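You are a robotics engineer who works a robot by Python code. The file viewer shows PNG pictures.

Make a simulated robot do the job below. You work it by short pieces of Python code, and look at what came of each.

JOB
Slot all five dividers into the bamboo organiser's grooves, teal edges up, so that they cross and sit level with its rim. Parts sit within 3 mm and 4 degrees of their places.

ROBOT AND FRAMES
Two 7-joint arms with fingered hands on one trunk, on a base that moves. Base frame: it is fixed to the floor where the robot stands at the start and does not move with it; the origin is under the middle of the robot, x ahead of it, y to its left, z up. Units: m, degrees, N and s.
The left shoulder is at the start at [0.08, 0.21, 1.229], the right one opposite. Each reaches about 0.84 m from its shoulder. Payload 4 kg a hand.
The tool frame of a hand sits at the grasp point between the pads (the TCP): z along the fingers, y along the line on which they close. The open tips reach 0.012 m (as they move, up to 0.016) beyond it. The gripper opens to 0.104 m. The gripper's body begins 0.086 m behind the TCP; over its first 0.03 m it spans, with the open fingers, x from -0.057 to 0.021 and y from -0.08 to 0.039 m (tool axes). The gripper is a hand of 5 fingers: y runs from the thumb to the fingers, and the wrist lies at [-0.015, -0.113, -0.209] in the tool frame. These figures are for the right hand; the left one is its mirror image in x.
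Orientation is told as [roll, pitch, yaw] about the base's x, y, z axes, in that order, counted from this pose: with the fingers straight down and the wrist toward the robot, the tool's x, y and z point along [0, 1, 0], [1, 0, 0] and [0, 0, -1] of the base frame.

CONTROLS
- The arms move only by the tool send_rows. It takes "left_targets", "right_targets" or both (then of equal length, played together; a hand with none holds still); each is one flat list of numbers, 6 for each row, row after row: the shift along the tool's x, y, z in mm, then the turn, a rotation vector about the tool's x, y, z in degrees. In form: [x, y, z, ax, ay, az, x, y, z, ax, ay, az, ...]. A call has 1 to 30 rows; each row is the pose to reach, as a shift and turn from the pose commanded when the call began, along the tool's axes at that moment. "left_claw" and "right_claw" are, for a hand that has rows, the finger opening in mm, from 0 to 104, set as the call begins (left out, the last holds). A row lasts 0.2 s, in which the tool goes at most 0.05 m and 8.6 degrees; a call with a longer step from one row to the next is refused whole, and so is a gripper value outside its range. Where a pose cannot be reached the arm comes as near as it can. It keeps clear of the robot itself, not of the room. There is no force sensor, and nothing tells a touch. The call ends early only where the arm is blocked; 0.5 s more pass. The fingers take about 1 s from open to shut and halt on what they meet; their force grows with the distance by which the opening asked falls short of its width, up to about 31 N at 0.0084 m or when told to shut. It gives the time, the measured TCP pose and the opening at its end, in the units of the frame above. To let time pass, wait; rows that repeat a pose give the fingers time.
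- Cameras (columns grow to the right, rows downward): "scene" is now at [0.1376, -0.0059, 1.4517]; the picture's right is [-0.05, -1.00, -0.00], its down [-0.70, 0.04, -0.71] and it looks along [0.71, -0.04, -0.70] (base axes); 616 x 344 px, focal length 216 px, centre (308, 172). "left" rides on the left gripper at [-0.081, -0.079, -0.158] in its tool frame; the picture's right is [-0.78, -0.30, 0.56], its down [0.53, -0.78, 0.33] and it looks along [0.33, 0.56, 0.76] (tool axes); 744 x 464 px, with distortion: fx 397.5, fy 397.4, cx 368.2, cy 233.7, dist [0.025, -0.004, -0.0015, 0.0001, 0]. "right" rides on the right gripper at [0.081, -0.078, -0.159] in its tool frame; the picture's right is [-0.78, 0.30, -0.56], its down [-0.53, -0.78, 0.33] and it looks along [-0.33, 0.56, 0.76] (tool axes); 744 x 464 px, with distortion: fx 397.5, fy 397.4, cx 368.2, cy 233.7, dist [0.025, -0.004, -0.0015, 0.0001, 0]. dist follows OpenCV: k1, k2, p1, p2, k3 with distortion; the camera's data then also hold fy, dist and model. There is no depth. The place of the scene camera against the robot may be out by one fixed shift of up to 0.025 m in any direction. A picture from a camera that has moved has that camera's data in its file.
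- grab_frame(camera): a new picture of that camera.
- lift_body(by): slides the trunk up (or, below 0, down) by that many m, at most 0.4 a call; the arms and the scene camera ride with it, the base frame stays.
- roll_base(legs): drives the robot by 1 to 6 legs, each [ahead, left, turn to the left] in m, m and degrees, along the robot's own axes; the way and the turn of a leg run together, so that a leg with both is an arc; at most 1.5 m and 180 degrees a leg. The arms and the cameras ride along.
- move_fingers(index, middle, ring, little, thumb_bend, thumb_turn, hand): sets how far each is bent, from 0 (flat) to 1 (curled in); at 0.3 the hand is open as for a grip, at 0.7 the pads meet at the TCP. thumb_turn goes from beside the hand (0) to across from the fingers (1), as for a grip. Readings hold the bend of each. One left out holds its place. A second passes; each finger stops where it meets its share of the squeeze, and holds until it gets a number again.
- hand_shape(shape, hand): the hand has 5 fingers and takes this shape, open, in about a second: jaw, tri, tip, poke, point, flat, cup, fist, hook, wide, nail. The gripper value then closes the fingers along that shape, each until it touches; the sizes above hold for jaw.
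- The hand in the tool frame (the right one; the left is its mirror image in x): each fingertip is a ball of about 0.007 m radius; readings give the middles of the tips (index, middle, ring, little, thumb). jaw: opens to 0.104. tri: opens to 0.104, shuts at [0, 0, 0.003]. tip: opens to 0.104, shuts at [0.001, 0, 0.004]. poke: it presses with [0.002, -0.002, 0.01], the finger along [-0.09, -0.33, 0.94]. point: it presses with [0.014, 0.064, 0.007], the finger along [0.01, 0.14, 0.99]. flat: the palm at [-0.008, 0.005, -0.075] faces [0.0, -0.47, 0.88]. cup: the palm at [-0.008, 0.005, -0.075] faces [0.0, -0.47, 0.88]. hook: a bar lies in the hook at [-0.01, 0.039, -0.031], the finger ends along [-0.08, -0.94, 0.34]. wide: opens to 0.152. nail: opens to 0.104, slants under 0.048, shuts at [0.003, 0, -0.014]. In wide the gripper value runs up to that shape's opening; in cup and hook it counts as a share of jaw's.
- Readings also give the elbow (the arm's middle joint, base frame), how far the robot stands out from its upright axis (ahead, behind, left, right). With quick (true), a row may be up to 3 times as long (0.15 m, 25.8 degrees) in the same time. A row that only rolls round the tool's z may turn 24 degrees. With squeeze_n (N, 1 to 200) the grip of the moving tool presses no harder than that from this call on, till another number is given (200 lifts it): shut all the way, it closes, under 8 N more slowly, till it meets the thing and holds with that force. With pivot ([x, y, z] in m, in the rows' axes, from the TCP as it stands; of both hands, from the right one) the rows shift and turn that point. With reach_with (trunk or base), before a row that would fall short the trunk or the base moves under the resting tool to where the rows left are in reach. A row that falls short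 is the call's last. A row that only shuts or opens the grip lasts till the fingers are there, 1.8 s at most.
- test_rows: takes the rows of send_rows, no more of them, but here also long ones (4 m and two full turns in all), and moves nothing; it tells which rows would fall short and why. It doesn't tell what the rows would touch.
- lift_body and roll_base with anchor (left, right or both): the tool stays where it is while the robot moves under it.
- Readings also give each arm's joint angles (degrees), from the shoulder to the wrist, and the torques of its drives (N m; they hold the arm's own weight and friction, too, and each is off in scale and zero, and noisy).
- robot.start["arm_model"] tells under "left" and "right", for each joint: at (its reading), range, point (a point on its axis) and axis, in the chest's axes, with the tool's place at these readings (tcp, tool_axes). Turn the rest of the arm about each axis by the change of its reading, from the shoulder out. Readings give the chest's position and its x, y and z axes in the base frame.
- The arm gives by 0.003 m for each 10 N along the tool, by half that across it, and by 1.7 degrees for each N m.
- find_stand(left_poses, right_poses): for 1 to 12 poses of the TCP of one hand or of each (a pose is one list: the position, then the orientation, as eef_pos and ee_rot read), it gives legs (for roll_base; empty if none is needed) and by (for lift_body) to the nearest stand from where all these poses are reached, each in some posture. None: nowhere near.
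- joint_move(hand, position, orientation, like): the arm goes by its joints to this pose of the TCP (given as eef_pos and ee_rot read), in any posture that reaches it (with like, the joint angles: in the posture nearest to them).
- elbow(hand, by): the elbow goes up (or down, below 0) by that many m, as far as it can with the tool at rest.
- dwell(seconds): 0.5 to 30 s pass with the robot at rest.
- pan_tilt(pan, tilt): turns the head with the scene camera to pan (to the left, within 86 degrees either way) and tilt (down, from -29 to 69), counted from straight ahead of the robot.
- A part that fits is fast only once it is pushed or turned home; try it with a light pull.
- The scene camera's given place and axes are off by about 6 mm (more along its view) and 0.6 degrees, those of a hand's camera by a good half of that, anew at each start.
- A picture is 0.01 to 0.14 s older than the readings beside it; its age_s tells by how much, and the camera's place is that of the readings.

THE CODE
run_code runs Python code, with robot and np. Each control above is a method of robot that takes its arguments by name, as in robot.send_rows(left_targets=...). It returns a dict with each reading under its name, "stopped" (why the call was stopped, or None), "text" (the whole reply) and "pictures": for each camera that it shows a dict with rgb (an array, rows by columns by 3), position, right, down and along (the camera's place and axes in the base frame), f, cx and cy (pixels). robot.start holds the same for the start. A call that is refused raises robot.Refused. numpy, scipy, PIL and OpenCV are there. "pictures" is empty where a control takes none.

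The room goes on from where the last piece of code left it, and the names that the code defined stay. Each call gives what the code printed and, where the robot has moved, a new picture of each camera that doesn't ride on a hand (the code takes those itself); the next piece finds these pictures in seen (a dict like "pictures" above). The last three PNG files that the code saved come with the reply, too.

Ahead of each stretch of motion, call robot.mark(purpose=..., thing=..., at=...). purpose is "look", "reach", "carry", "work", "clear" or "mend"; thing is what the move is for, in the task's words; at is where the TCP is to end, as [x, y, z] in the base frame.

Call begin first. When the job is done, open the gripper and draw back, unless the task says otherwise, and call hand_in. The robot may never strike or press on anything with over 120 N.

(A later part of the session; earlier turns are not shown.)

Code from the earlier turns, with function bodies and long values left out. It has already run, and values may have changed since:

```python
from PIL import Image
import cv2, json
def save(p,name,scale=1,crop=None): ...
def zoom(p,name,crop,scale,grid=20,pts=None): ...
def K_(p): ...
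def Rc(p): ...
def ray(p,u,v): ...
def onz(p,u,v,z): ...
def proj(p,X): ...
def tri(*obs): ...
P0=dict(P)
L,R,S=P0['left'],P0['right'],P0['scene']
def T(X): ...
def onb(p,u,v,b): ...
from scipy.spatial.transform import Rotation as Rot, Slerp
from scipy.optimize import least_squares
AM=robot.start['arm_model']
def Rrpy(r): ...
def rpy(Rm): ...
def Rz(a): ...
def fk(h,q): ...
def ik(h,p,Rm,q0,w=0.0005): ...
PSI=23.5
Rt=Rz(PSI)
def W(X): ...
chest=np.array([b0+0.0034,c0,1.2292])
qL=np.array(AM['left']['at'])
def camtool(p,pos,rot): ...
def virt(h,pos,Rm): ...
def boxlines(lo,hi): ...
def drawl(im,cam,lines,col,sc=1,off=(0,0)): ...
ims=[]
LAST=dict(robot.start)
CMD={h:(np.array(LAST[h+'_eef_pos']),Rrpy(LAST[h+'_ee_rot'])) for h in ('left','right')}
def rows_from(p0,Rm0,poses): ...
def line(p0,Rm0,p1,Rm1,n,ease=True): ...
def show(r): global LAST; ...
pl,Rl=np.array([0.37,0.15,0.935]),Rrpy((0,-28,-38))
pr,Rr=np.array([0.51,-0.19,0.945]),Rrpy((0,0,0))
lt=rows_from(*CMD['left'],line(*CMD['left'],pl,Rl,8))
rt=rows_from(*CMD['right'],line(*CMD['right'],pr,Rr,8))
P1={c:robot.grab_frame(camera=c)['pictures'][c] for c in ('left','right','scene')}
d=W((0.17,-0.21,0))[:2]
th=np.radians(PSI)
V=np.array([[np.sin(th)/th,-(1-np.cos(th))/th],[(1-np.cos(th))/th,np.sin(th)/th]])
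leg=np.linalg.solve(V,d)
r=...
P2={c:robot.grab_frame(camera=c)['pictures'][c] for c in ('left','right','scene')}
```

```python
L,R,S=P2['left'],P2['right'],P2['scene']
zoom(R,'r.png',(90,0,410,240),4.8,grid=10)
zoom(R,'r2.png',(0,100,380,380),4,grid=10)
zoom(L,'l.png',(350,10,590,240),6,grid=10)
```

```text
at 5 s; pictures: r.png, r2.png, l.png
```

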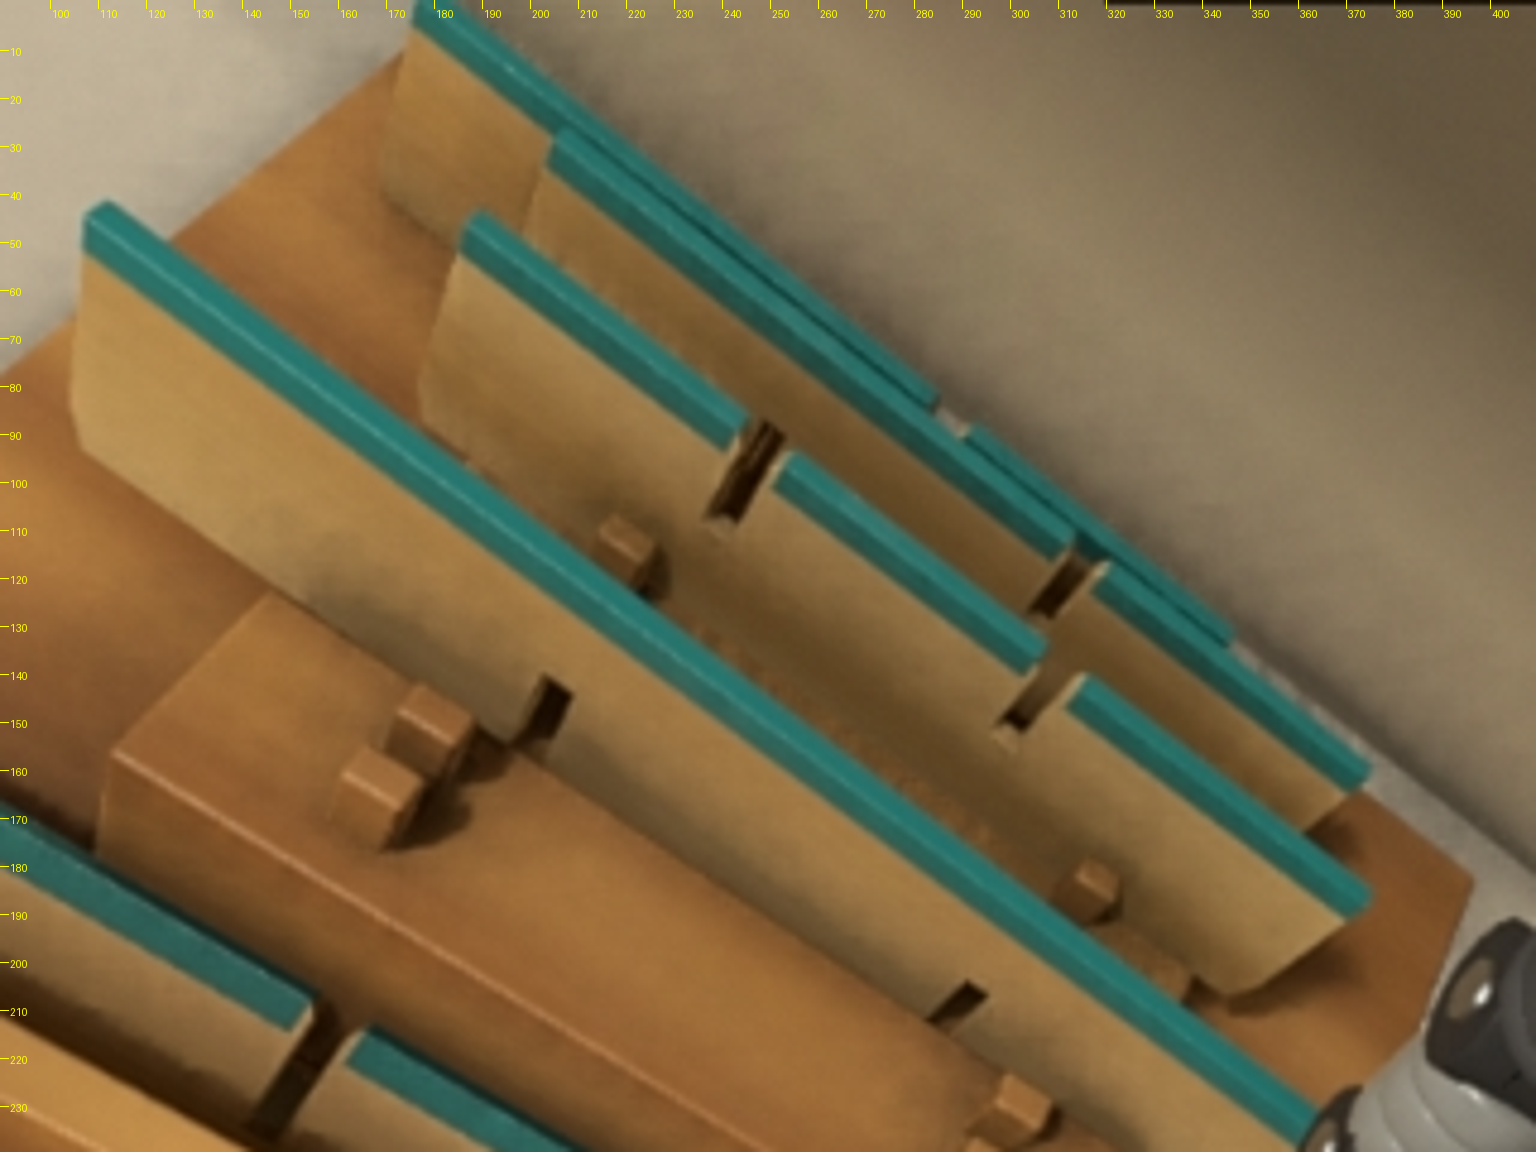

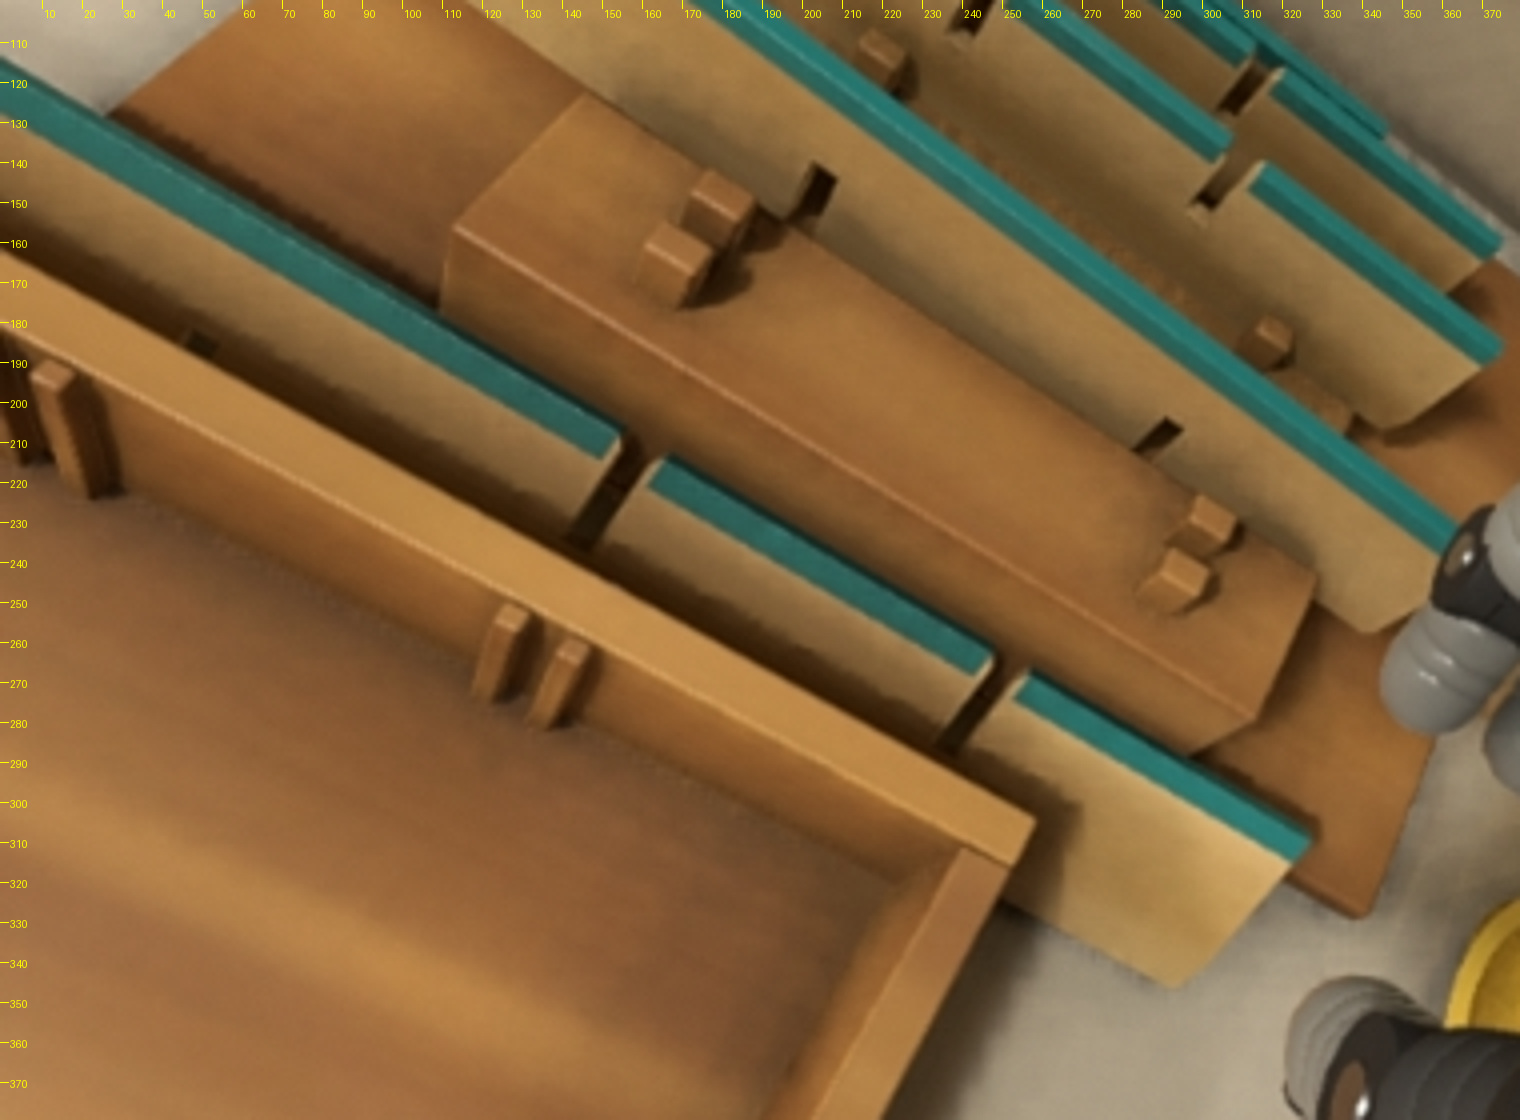

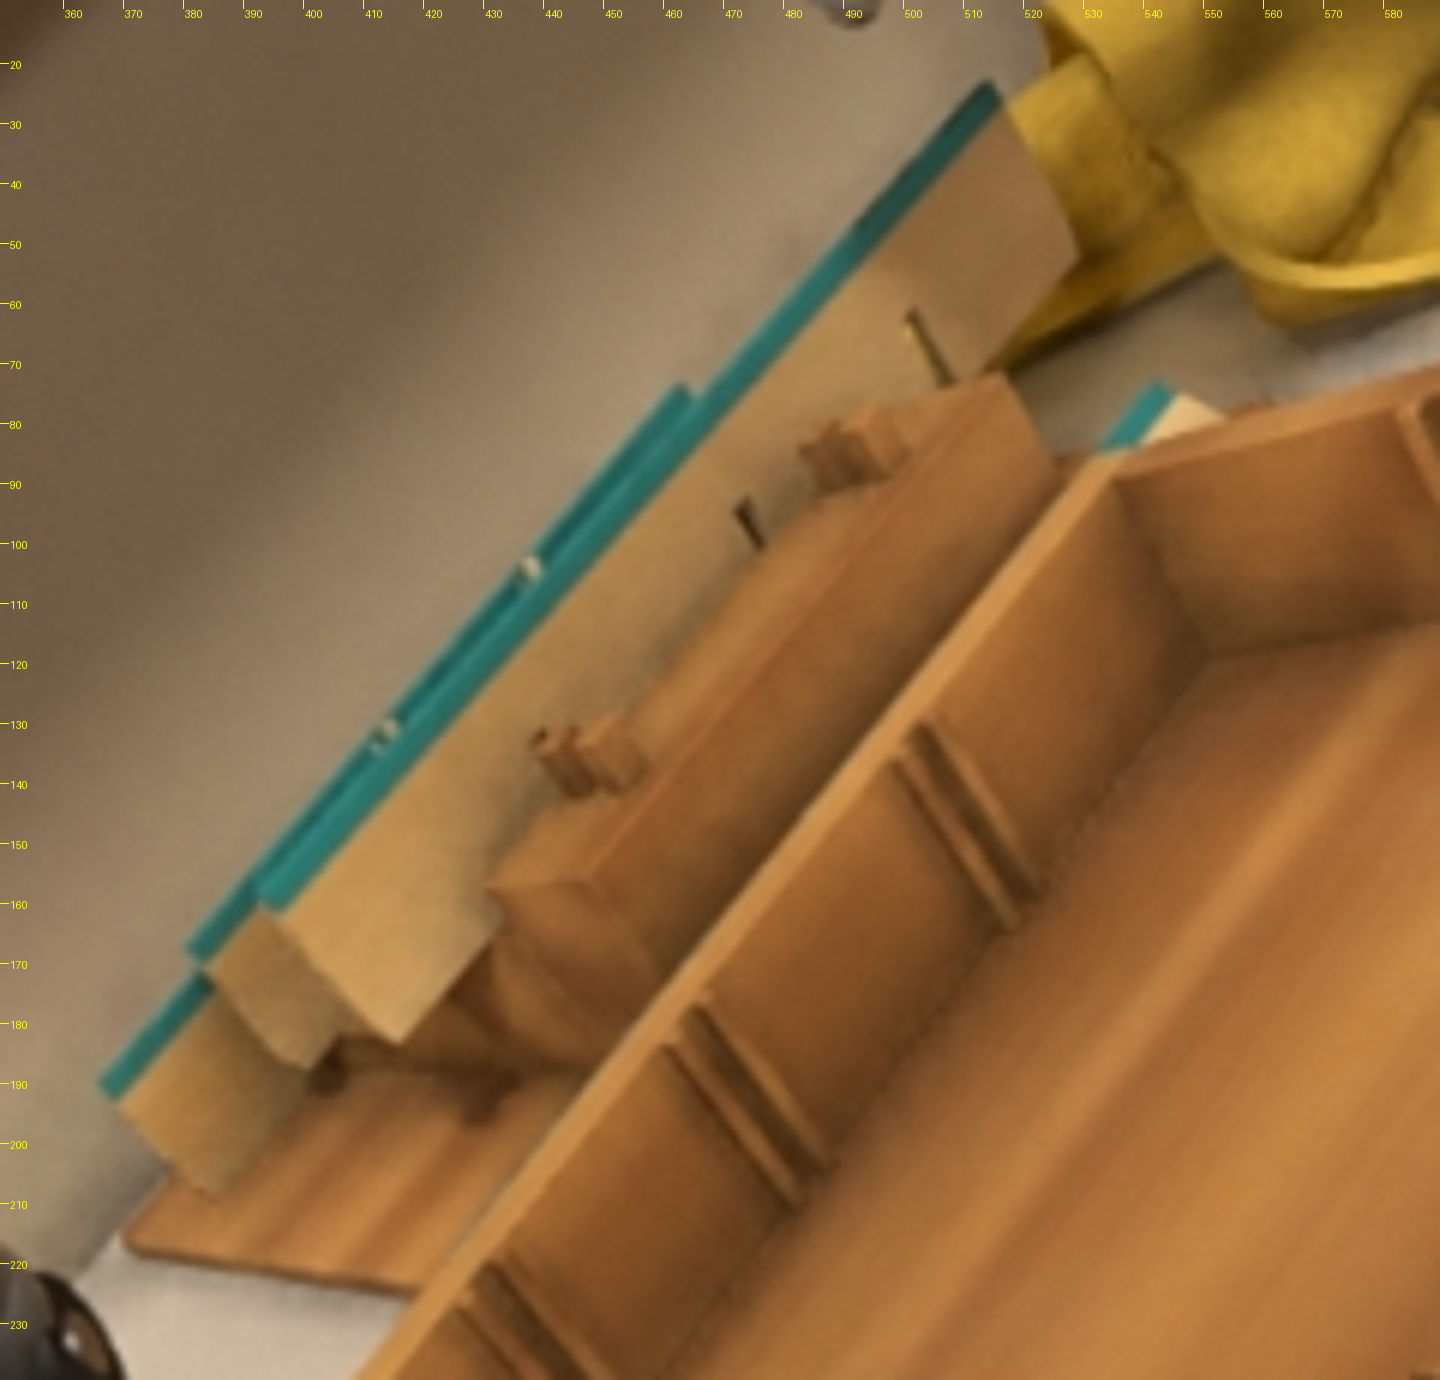

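```python
def multi(p,crops,scale,name,grid=10,cols=2):
    ims=[]
    for c in crops:
        pp=c[0] if isinstance(c[0],dict) else p
        cc=c[1:] if isinstance(c[0],dict) else c
        zoom(pp,'_t.png',tuple(int(x) for x in cc),scale,grid);ims.append(Image.open('_t.png').copy())
    w=max(i.width for i in ims);h=max(i.height for i in ims);n=len(ims)
    out=Image.new('RGB',(w*cols,h*((n+cols-1)//cols)))
    for k,i in enumerate(ims): out.paste(i,((k%cols)*w,(k//cols)*h))
    out.save(name);import os;os.remove('_t.png')
def avg(c,n=4):
    ps=[robot.grab_frame(camera=c)['pictures'][c] for _ in range(n)]
    p=dict(ps[0]);p['f32']=np.mean([q['rgb'].astype(np.float32) for q in ps],0);p['rgb']=p['f32'].round().astype(np.uint8);return p
L=P2['left']=avg('left');R=P2['right']=avg('right')
multi(R,[(R,105,235,165,290),(R,150,380,210,435),(L,470,260,530,315),(L,605,150,665,205),(L,635,50,695,115),(L,415,210,475,285)],9,'r.png',cols=3)
zoom(L,'l.png',(380,20,744,380),4,grid=10)
```

```text
at 5 s; pictures: r.png, l.png
```

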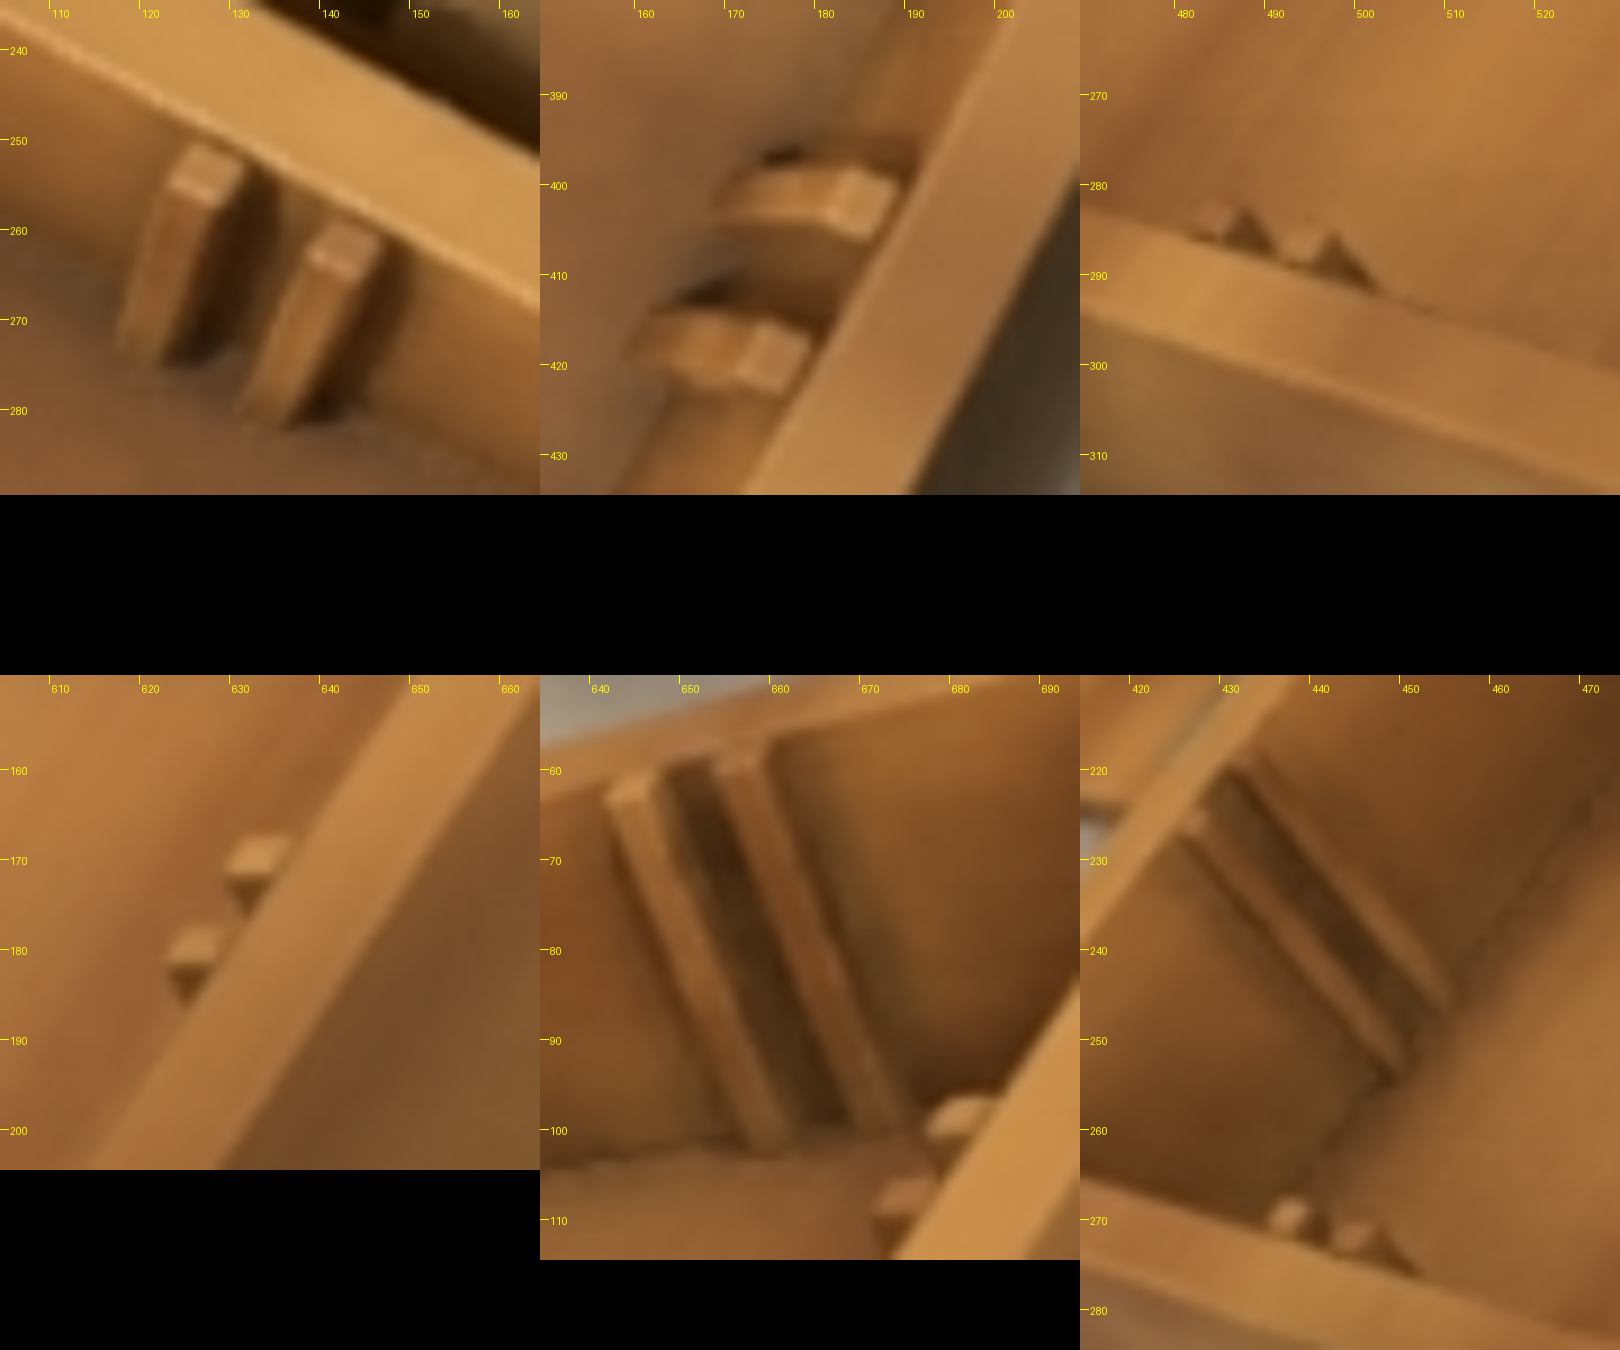

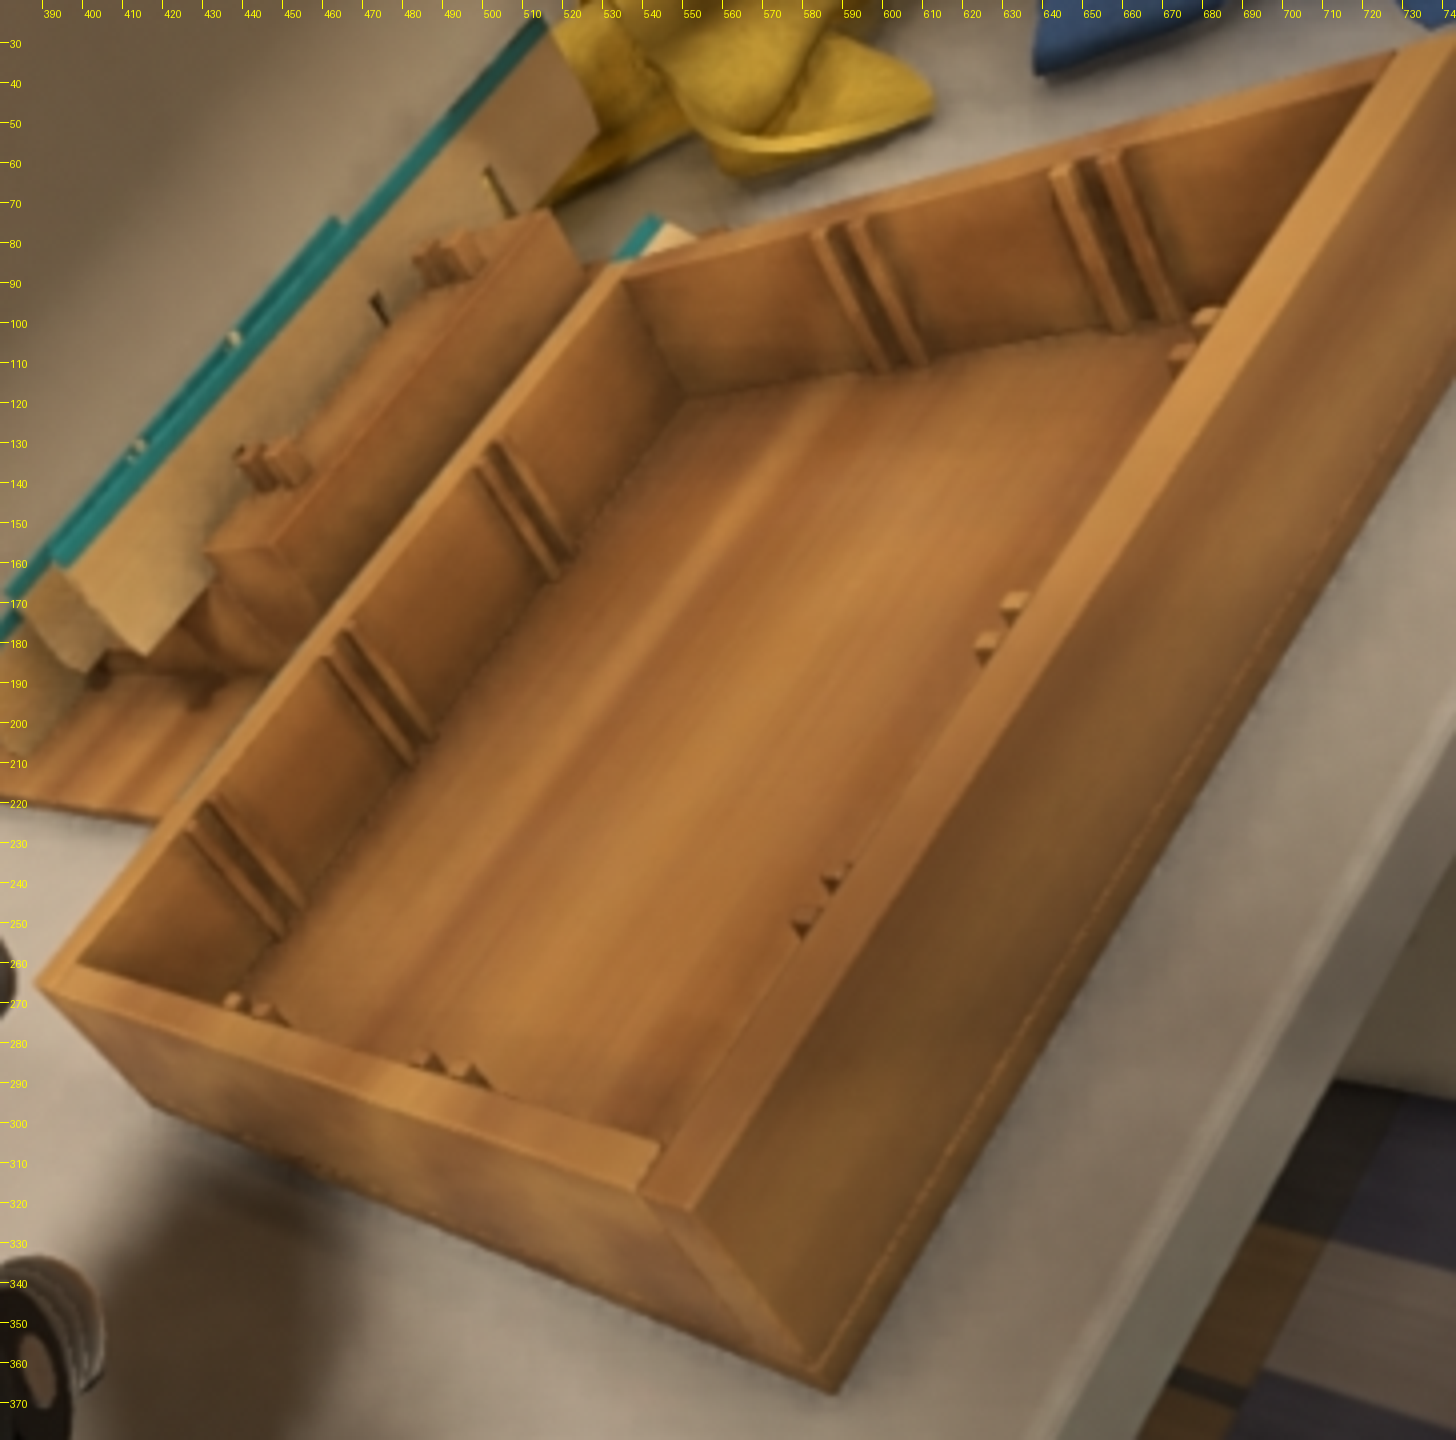

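```python
from scipy.ndimage import map_coordinates, gaussian_filter
# box frame: x to the back, y to the left, z up; origin: rim's near-left outer corner.  mm
BX=dict(Lo=248.,Wo=168.,t=8.,H=54.,hf=46.,s1=-56.,s2=-112.,s3=-177.,l1=54.,l2=105.,g=5.,w=3.6,p=4.,d=1.5)
def cam_pose(p):  # in table frame, mm
    return Rt.T@Rc(p),T(p['position'])*1000
def pj(p,Rm,t,X):
    c=(np.atleast_2d(X)-t)@Rm
    x=c[:,0]/c[:,2];y=c[:,1]/c[:,2]
    if 'dist' in p:
        k1,k2,p1,p2,_=p['dist'];r2=x*x+y*y;f=1+k1*r2+k2*r2*r2
        x,y=x*f+2*p1*x*y+p2*(r2+2*x*x),y*f+p1*(r2+2*y*y)+2*p2*x*y
    return np.c_[p['f']*x+p['cx'],p.get('fy',p['f'])*y+p['cy']]
def bpt(B,n):
    Lo,Wo,t,H=B['Lo'],B['Wo'],B['t'],B['H']
    D=dict(NL=(0,0,0),FL=(Wo,0,0),NR=(0,-Lo,0),FR=(Wo,-Lo,0),iNL=(t,-t,0),iFL=(Wo-t,-t,0),iNR=(t,-Lo+t,0),iFR=(Wo-t,-Lo+t,0),
           bNL=(0,0,-H),bFL=(Wo,0,-H),bNR=(0,-Lo,-H),fFR=(Wo-t,-Lo+t,-B['hf']))
    if n in D: return np.array(D[n],float)
    wall,k,sg=n[0],n[1],(1 if n[2]=='+' else -1)
    o=sg*(B['g']+B['w'])/2;z=-B['d']
    if wall=='N': return np.array([t+B['p']/2,B['s'+k]+o,z])
    if wall=='F': return np.array([Wo-t-B['p']/2,B['s'+k]+o,z])
    if wall=='L': return np.array([B['l'+k]+o,-t-B['p']/2,z])
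    if wall=='R': return np.array([B['l'+k]+o,-Lo+t+B['p']/2,z])
OBS={
'L0':(P0['left'],{'NL':(546.3,261),'FL':(410.3,174.6),'iNL':(545,248),'iFL':(420.5,172.3),'bNL':(558,276),'N1+':(576,206),'N1-':(583.5,197.3),'N2+':(622.3,149),'N2-':(630,140),'N3+':(680,79.5),'N3-':(688.3,69.3),'L2+':(458.3,193),'L2-':(465,197.3),'L1+':(499,217.7),'L1-':(506.5,222.3),'F3+':(519.5,42),'F3-':(524.5,35.5),'F2+':(479,95.5),'F1+':(446,140),'fFR':(568.5,13)}),
'R0':(P0['right'],{'NR':(191,202),'FR':(211.3,53),'iNR':(182,190),'iFR':(201,54),'bNR':(180,220.3),'R2+':(192.3,98.5),'R2-':(191,106),'R1+':(185.5,143),'R1-':(184,151.5),'N3+':(86.3,168.5),'N3-':(99.3,171.3),'F3+':(121.7,24.5),'F3-':(132.3,28.7)}),
'L2':(P2['left'],{'NL':(552,321.8),'FL':(388,265.3),'iNL':(544.5,305),'iFL':(398.5,260),'bNL':(587.8,368),'bFL':(417,296),'iFR':(535.3,88.7),'iNR':(722.5,40),'fFR':(550.5,119.3),'L2+':(437.8,269.3),'L2-':(445,271.8),'L1+':(484.8,283.8),'L1-':(494.3,286.5),'N2+':(626.3,179.5),'N2-':(633.3,169.5),'N3+':(675,107.3),'N3-':(681.7,98.3),'R1+':(644.5,62),'R1-':(656.5,59.3),'F1+':(426.5,225.5),'F1-':(432.5,218.7)}),
'R2':(P2['right'],{'FR':(258.5,304.3),'iFR':(239.7,311),'F3+':(127.3,254),'F3-':(142.7,262.5),'R2+':(185.3,402),'R2-':(175.5,419),'F2-':(12.3,193.5)}),
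}
def unpack(x): return Rot.from_rotvec(np.radians(x[:3])).as_matrix(),x[3:6]
keysB=['Lo','Wo','t','H','hf','s1','s2','s3','l1','l2','g','d']
def res(x):
    B=dict(BX);B.update(zip(keysB,x[:len(keysB)]));k=len(keysB)
    Rb,tb=unpack(x[k:k+6]);out=[x[k:k+2]/0.15];k+=6
    for n,(p,o) in OBS.items():
        dR,dt=unpack(x[k:k+6]);out+=[x[k:k+3]/0.45,x[k+3:k+6]/3];k+=6
        Rm,t=cam_pose(p);X=np.array([bpt(B,m) for m in o])@Rb.T+tb
        out.append(((pj(p,dR@Rm,t+dt,X)-np.array(list(o.values())))/0.4).ravel())
    return np.concatenate(out)
x0=np.r_[[BX[k] for k in keysB],0,0,0,520,-118,868,np.zeros(6*len(OBS))]
s=least_squares(res,x0,loss='soft_l1');x=s.x
BX.update(zip(keysB,x));print({k:round(v,2) for k,v in BX.items()});k=len(keysB);print('box',x[k:k+6]);print(x[k+6:].reshape(-1,6));print(np.abs(s.fun).mean()*0.4,np.abs(s.fun).max()*0.4)
Rb,tb=unpack(x[k:k+6])
CP={}
for i,(n,(p,o)) in enumerate(OBS.items()):
    dR,dt=unpack(x[k+6+6*i:k+12+6*i]);Rm,t=cam_pose(p);CP[n]=(p,Rb.T@dR@Rm,Rb.T@(t+dt-tb))
    print(n,{m:tuple((pj(*CP[n],bpt(BX,m))[0]-o[m]).round(1).tolist()) for m in o})
```

```text
{'Lo': np.float64(255.53), 'Wo': np.float64(176.04), 't': np.float64(8.69), 'H': np.float64(47.97), 'hf': np.float64(40.4), 's1': np.float64(-56.37), 's2': np.float64(-113.99), 's3': np.float64(-181.5), 'l1': np.float64(54.37), 'l2': np.float64(106.02), 'g': np.float64(5.29), 'w': 3.6, 'p': 4.0, 'd': np.float64(0.18)}
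box [   0.0047   -0.0348   -0.2633  522.2735 -116.3936  854.6961]
[[-0.0721 -0.0019  0.3561 -3.5816  2.282  -0.141 ]
 [-0.0006  0.2459 -0.6073  2.1926 -1.4012 -0.7731]
 [-0.0468  0.1701  0.1978 -0.1326 -0.0782  1.6745]
 [-0.0558 -0.1073 -0.4563  0.6788 -0.4746 -0.5836]]
0.25739120409232413 1.814709728403841
L0 {'NL': (0.6, 0.9), 'FL': (-0.1, 0.3), 'iNL': (-0.4, 0.1), 'iFL': (-0.4, -0.6), 'bNL': (0.3, 0.4), 'N1+': (0.1, -0.2), 'N1-': (-0.4, -0.2), 'N2+': (0.2, -0.0), 'N2-': (-0.2, -0.0), 'N3+': (-0.2, -0.3), 'N3-': (-0.8, 0.4), 'L2+': (0.3, 0.1), 'L2-': (0.1, -0.3), 'L1+': (0.0, -0.0), 'L1-': (0.3, 0.1), 'F3+': (0.3, -0.1), 'F3-': (0.8, -0.9), 'F2+': (0.2, 0.3), 'F1+': (-0.3, 0.1), 'fFR': (0.0, 0.0)}
R0 {'NR': (-0.5, -0.0), 'FR': (-0.8, -1.2), 'iNR': (-0.7, 1.1), 'iFR': (-0.1, 0.6), 'bNR': (-0.1, 0.4), 'R2+': (0.1, -0.0), 'R2-': (0.3, -0.1), 'R1+': (0.4, 0.0), 'R1-': (0.7, -0.4), 'N3+': (-0.1, -0.3), 'N3-': (0.4, -0.1), 'F3+': (-0.2, 0.0), 'F3-': (0.2, 0.2)}
L2 {'NL': (-0.1, -0.1), 'FL': (-0.3, 0.1), 'iNL': (1.8, 0.0), 'iFL': (-0.3, -0.1), 'bNL': (-0.1, -0.3), 'bFL': (0.2, -0.2), 'iFR': (-1.3, 0.8), 'iNR': (1.0, -0.3), 'fFR': (0.2, -0.1), 'L2+': (-0.0, 0.4), 'L2-': (-0.2, -0.0), 'L1+': (-0.2, -0.2), 'L1-': (0.0, -0.0), 'N2+': (0.2, -0.0), 'N2-': (-0.1, 0.0), 'N3+': (-0.1, 0.2), 'N3-': (-0.8, 0.3), 'R1+': (-0.0, 0.1), 'R1-': (0.1, -0.4), 'F1+': (0.6, 0.2), 'F1-': (0.0, 0.1)}
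R2 {'FR': (-0.1, 0.4), 'iFR': (0.2, -0.8), 'F3+': (-0.0, 0.2), 'F3-': (0.1, -0.1), 'R2+': (-0.2, -0.1), 'R2-': (-0.0, 0.1), 'F2-': (-0.0, -0.0)}
at 5 s; pictures: none, as the robot has not moved
```

```python
def rayB(C,u,v):
    p,Rm,t=C
    x,y=cv2.undistortPoints(np.array([[[u,v]]],float),K_(p),np.array(p.get('dist',np.zeros(5)),float))[0,0]
    d=Rm@np.array([x,y,1.]);return t,d/np.linalg.norm(d)
def triB(*obs):
    A=np.zeros((3,3));b=np.zeros(3);rs=[]
    for n,u,v in obs:
        o,d=rayB(CP[n] if isinstance(n,str) else n,u,v);M=np.eye(3)-np.outer(d,d);A+=M;b+=M@o;rs.append((o,M))
    X=np.linalg.solve(A,b);return X.round(1),[round(float(np.linalg.norm(M@(X-o))),1) for o,M in rs]
def onB(n,u,v,ax,val):
    o,d=rayB(CP[n] if isinstance(n,str) else n,u,v);return (o+d*(val-o[ax])/d[ax]).round(1)
print('L2 top left',triB(('R2',109.3,42.7),('L2',392.7,157.3),('L0',411,53)))
print('L2 top right',triB(('L2',514,23),('R0',305.7,20.3)))
print('L2 bot left',triB(('R2',106.5,93),('L2',416,183.3),('L0',428.5,76)))
print('L2 bot right',triB(('R2',341,257.7),('L2',529.3,52.3),('R0',290.5,45.8)))
print('L1 top right',triB(('R2',327,308.5),('L2',542.5,73),('R0',255,62.3)))
print('L1 bot right',triB(('R2',293,346.5),('R0',244,95.7)))
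print('L1 notch3 right top',triB(('R2',256,267.5),('R0',199.7,39.7)))
print('L1 notch2 right top',triB(('R2',165.5,214),('R0',128.5,9.3),('L0',497.7,43)))
print('Sa top left',triB(('R2',188,44),('L0',402.5,38.5)))
print('Sb top left',triB(('R2',205.5,27),('L2',381,167.5)))
print('Sc top left',triB(('R2',177.5,-1),('L2',366.3,189.5),('L0',371.3,64.7)))
print('Sb top right',triB(('R2',375,159.5),('L2',463,73.3)))
print('block NL',triB(('R2',113,156.5),('L2',447.5,156),('L0',465,56)))
print('block FL',triB(('R2',146,123.5),('L2',430.5,157.5),('L0',446,51)))
print('block NR',triB(('R2',313.5,279),('L2',516.5,71.3),('R0',237.5,33.5)))
print('plate FL',triB(('L2',369.5,216),('L0',370,86)))
print('plate NR',triB(('R2',340,328),('R0',270.5,84)))
print('post',triB(('R2',169,162),('L2',449,131.5),('L0',469.5,26)),triB(('R2',180,148.5),('L2',442,132.5),('L0',462,24.5)))
zoom(P1['right'],'r.png',(0,0,400,300),3.5);zoom(P1['left'],'l.png',(250,0,744,464),2.5)
```

```text
L2 top left (array([ 248.5, -109.6,   40.2]), [0.1, 0.1, 0.2])
L2 top right (array([ 238.5, -345.5,   39.2]), [0.2, 0.2])
L2 bot left (array([ 247.8, -111.1,   -2.2]), [0.3, 0.4, 0.6])
L2 bot right (array([ 227.5, -320. ,    5.9]), [27.8, 8.5, 20.7])
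L1 top right (array([ 203.6, -307.3,  -16.4]), [1.1, 1.0, 0.4])
L1 bot right (array([ 177.4, -305.9,  -48.9]), [0.3, 0.3])
L1 notch3 right top (array([ 205.7, -246. ,  -20. ]), [0.1, 0.1])
L1 notch2 right top (array([ 203. , -178.8,  -15.6]), [1.1, 0.9, 0.7])
Sa top left (array([ 295.3, -130.3,   25.9]), [0.2, 0.2])
Sb top left (array([ 330.2, -126.2,   13. ]), [0.5, 0.5])
Sc top left (array([348.5, -96.6,   1. ]), [0.4, 0.1, 0.6])
Sb top right (array([ 300.1, -282. ,   31.6]), [10.9, 10.9])
block NL (array([ 207.5, -140.8,    9.2]), [0.2, 0.4, 0.6])
block FL (array([ 237.7, -140.7,    9.1]), [0.0, 0.3, 0.3])
block NR (array([ 206.4, -278.7,   10.1]), [0.3, 0.2, 0.4])
plate FL (array([380.4, -84. , -42.4]), [0.3, 0.3])
plate NR (array([ 209. , -337.2,  -47.1]), [0.4, 0.4])
post (array([ 216.3, -166.2,   22.5]), [0.2, 0.4, 0.5]) (array([ 227.6, -166. ,   22.9]), [0.2, 0.2, 0.3])
at 5 s; pictures: r.png, l.png
```

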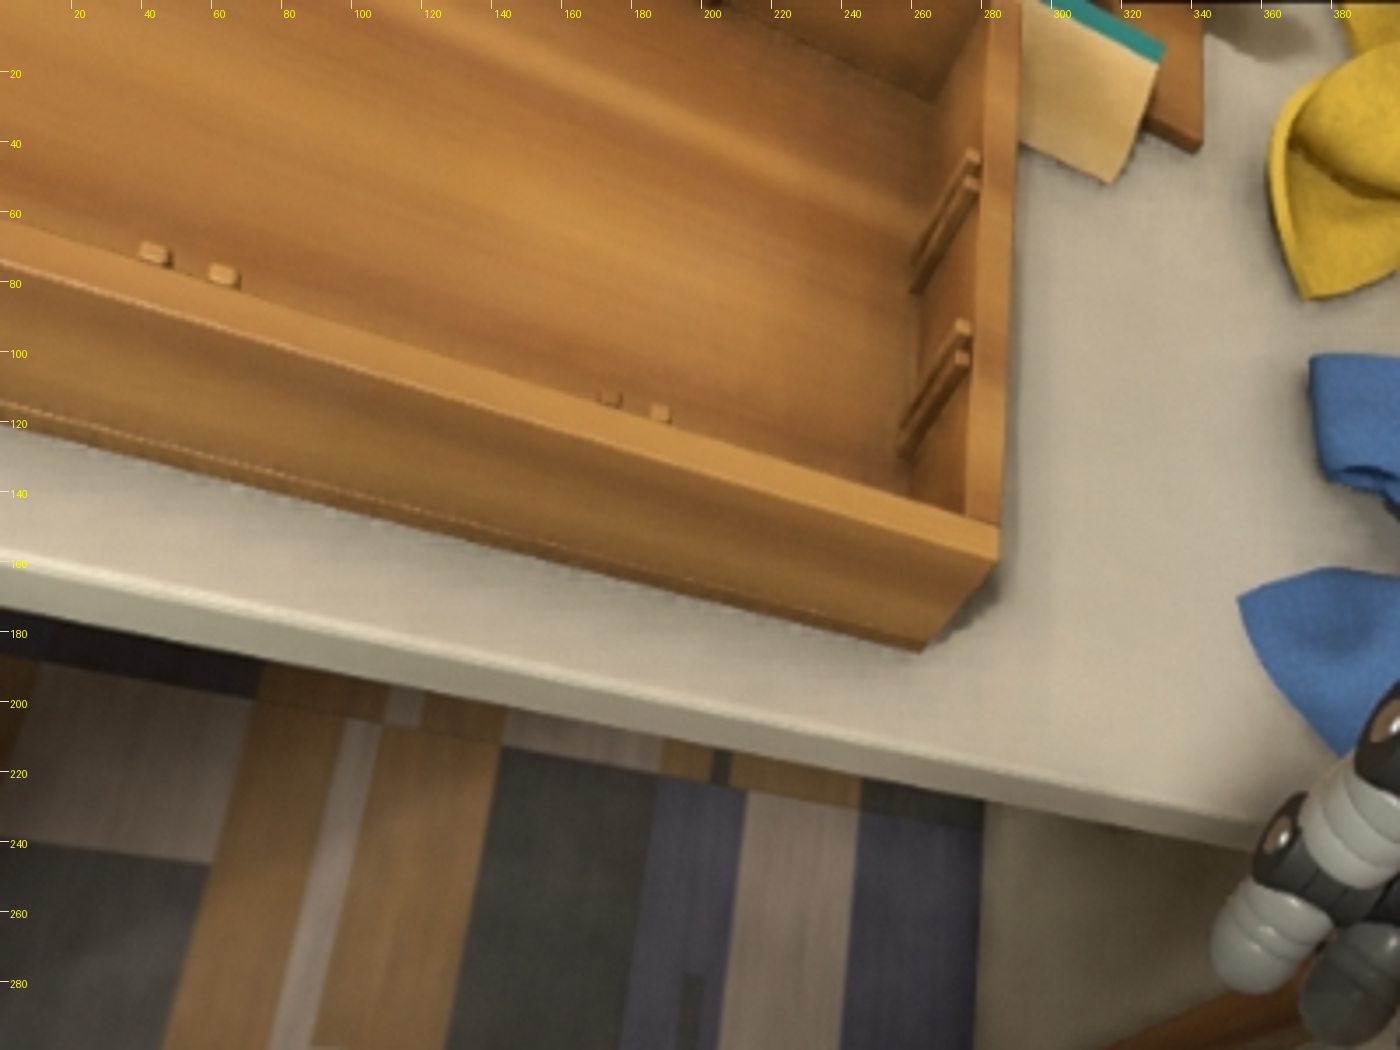

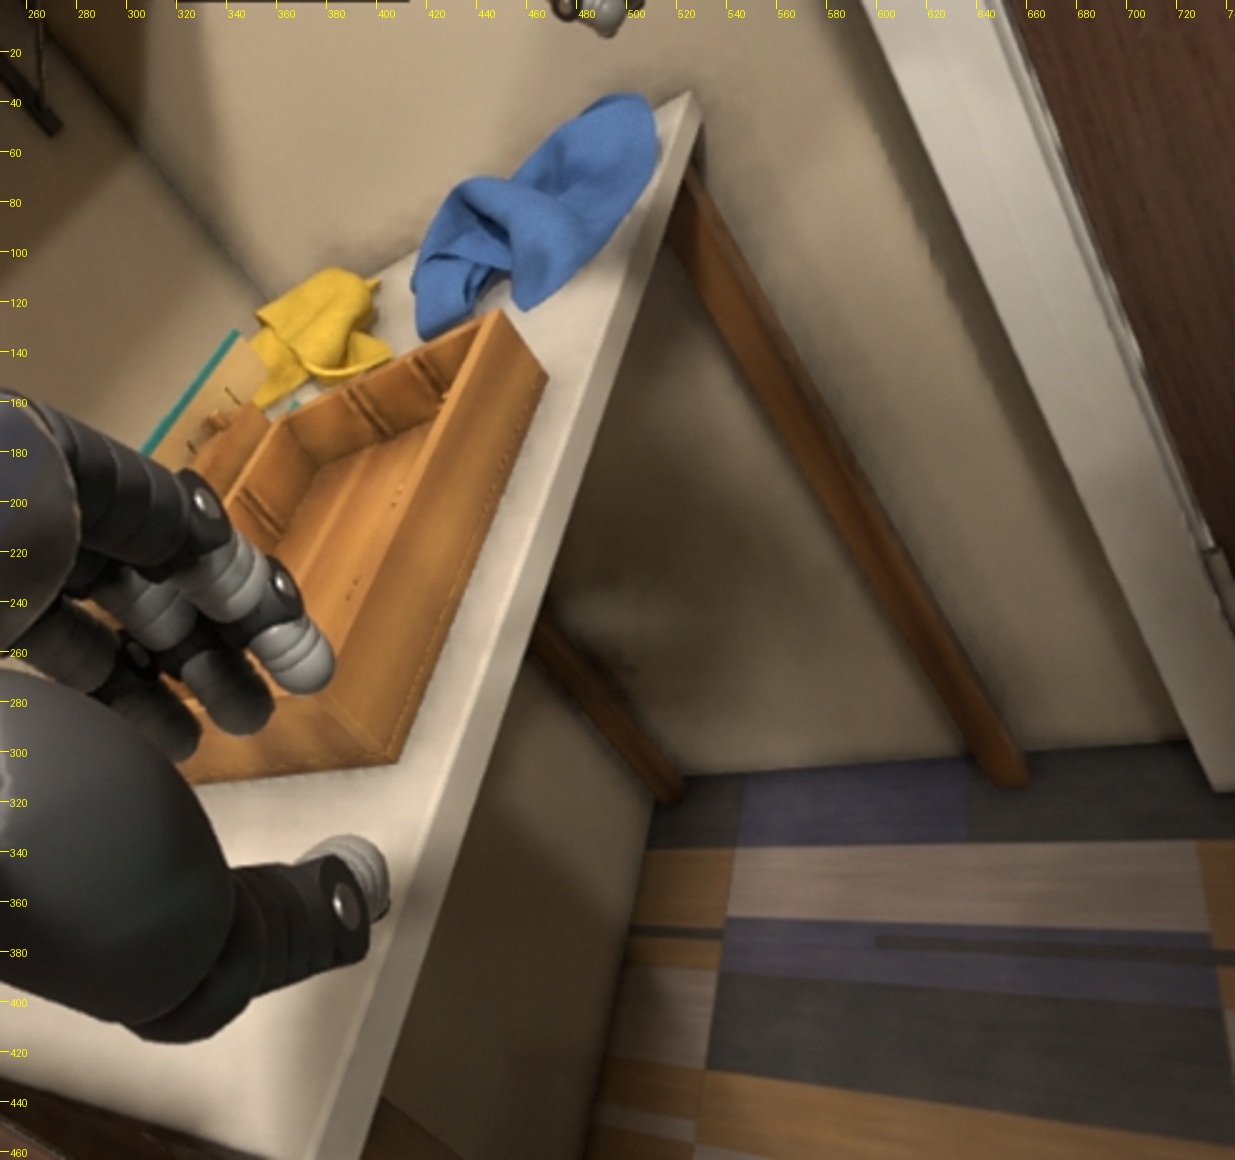

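```python
print('Sa top left',triB(('R2',188,44),('L2',381,167.5),('L0',402.5,38.5)))
print('Sa top right',triB(('R2',375,185),('L2',463,73.3)))
print('Sa notch1',triB(('R2',249.5,89.5),('L2',413,131),('L0',425.5,6)))
print('Sa notch2',triB(('R2',312,136),('L2',437,103.5)))
print('Sa bot left',triB(('R2',178,88),('L2',400,187.5)))
print('Sb top left',triB(('R2',205.5,27),('L0',388,43)))
print('L2 bot right',triB(('L2',529.3,52.3),('R0',290.5,45.8)))
print('L2 notch 1',triB(('R2',206,142),('L2',439,131.5),('L0',457,18)))
print('L2 notch 2',triB(('R2',293.5,205),('L2',473,93)))
print('L2 notch 3',triB(('R0',260,14.5),('L2',501,61.5)))
for n,u,v in [('postL',220,110),('postR',317,182)]:
    print(n,[onB('R2',u,v,2,z) for z in (10,-3)],[onB('R2',u,v,1,y) for y in (-166,-254)])
for z in (10,13,16): print('Sb',z,onB('R2',205.5,27,2,z),onB('R2',317,113.5,2,z),onB('R2',375,159.5,2,z))
for z in (-2,0,2): print('Sc',z,onB('R2',177.5,-1,2,z),onB('R2',288.5,85,2,z),onB('R2',346.5,131,2,z))
print('L1 top left',[onB('L0',437,122.5,2,z) for z in (-14,-16,-18)])
multi(L,[(P0['left'],360,0,480,130),(R,200,70,400,220)],5,'r.png')
save(S,'s.png',8,(270,165,400,250))
```

```text
Sa top left (array([ 305.5, -126.2,   18.9]), [2.9, 9.7, 7.9])
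Sa top right (array([ 294.5, -288.4,   26.5]), [1.1, 1.1])
Sa notch1 (array([ 294.5, -175.9,   26.5]), [1.3, 1.3, 0.1])
Sa notch2 (array([ 294.6, -228. ,   26.7]), [1.7, 1.7])
Sa bot left (array([ 306.8, -125.2,  -23.4]), [7.6, 7.6])
Sb top left (array([ 330.6, -125.9,   13.2]), [0.0, 0.0])
L2 bot right (array([ 238.2, -345. ,   -2.9]), [0.2, 0.2])
L2 notch 1 (array([ 244. , -174.2,   19.6]), [0.3, 0.2, 0.2])
L2 notch 2 (array([ 241.5, -241.1,   19.3]), [0.4, 0.4])
L2 notch 3 (array([ 238.2, -298.5,   19. ]), [0.1, 0.1])
postL [array([ 279.2, -167. ,   10. ]), array([ 289.5, -165.2,   -3. ])] [array([ 284.8, -166. ,    3. ]), array([-207. , -254. ,  623.3])]
postR [array([ 277.4, -249.6,   10. ]), array([ 287.6, -252.3,   -3. ])] [array([ -44.2, -166. ,  419.6]), array([ 294.3, -254. ,  -11.5])]
Sb 10 [ 333.9 -124.9   10. ] [ 335.2 -223.3   10. ] [ 334.9 -285.2   10. ]
Sb 13 [ 330.8 -125.8   13. ] [ 332.2 -223.    13. ] [ 331.8 -284.1   13. ]
Sb 16 [ 327.8 -126.8   16. ] [ 329.1 -222.8   16. ] [ 328.7 -283.1   16. ]
Sc -2 [351.  -95.6  -2. ] [ 353.2 -192.7   -2. ] [ 353.3 -254.    -2. ]
Sc 0 [348.9 -96.4   0. ] [ 351.1 -192.8    0. ] [ 351.2 -253.6    0. ]
Sc 2 [346.8 -97.2   2. ] [ 349.  -192.9    2. ] [ 349.1 -253.2    2. ]
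L1 top left [array([203.2, -69.2, -14. ]), array([205. , -69.8, -16. ]), array([206.8, -70.4, -18. ])]
at 5 s; pictures: r.png, s.png
```

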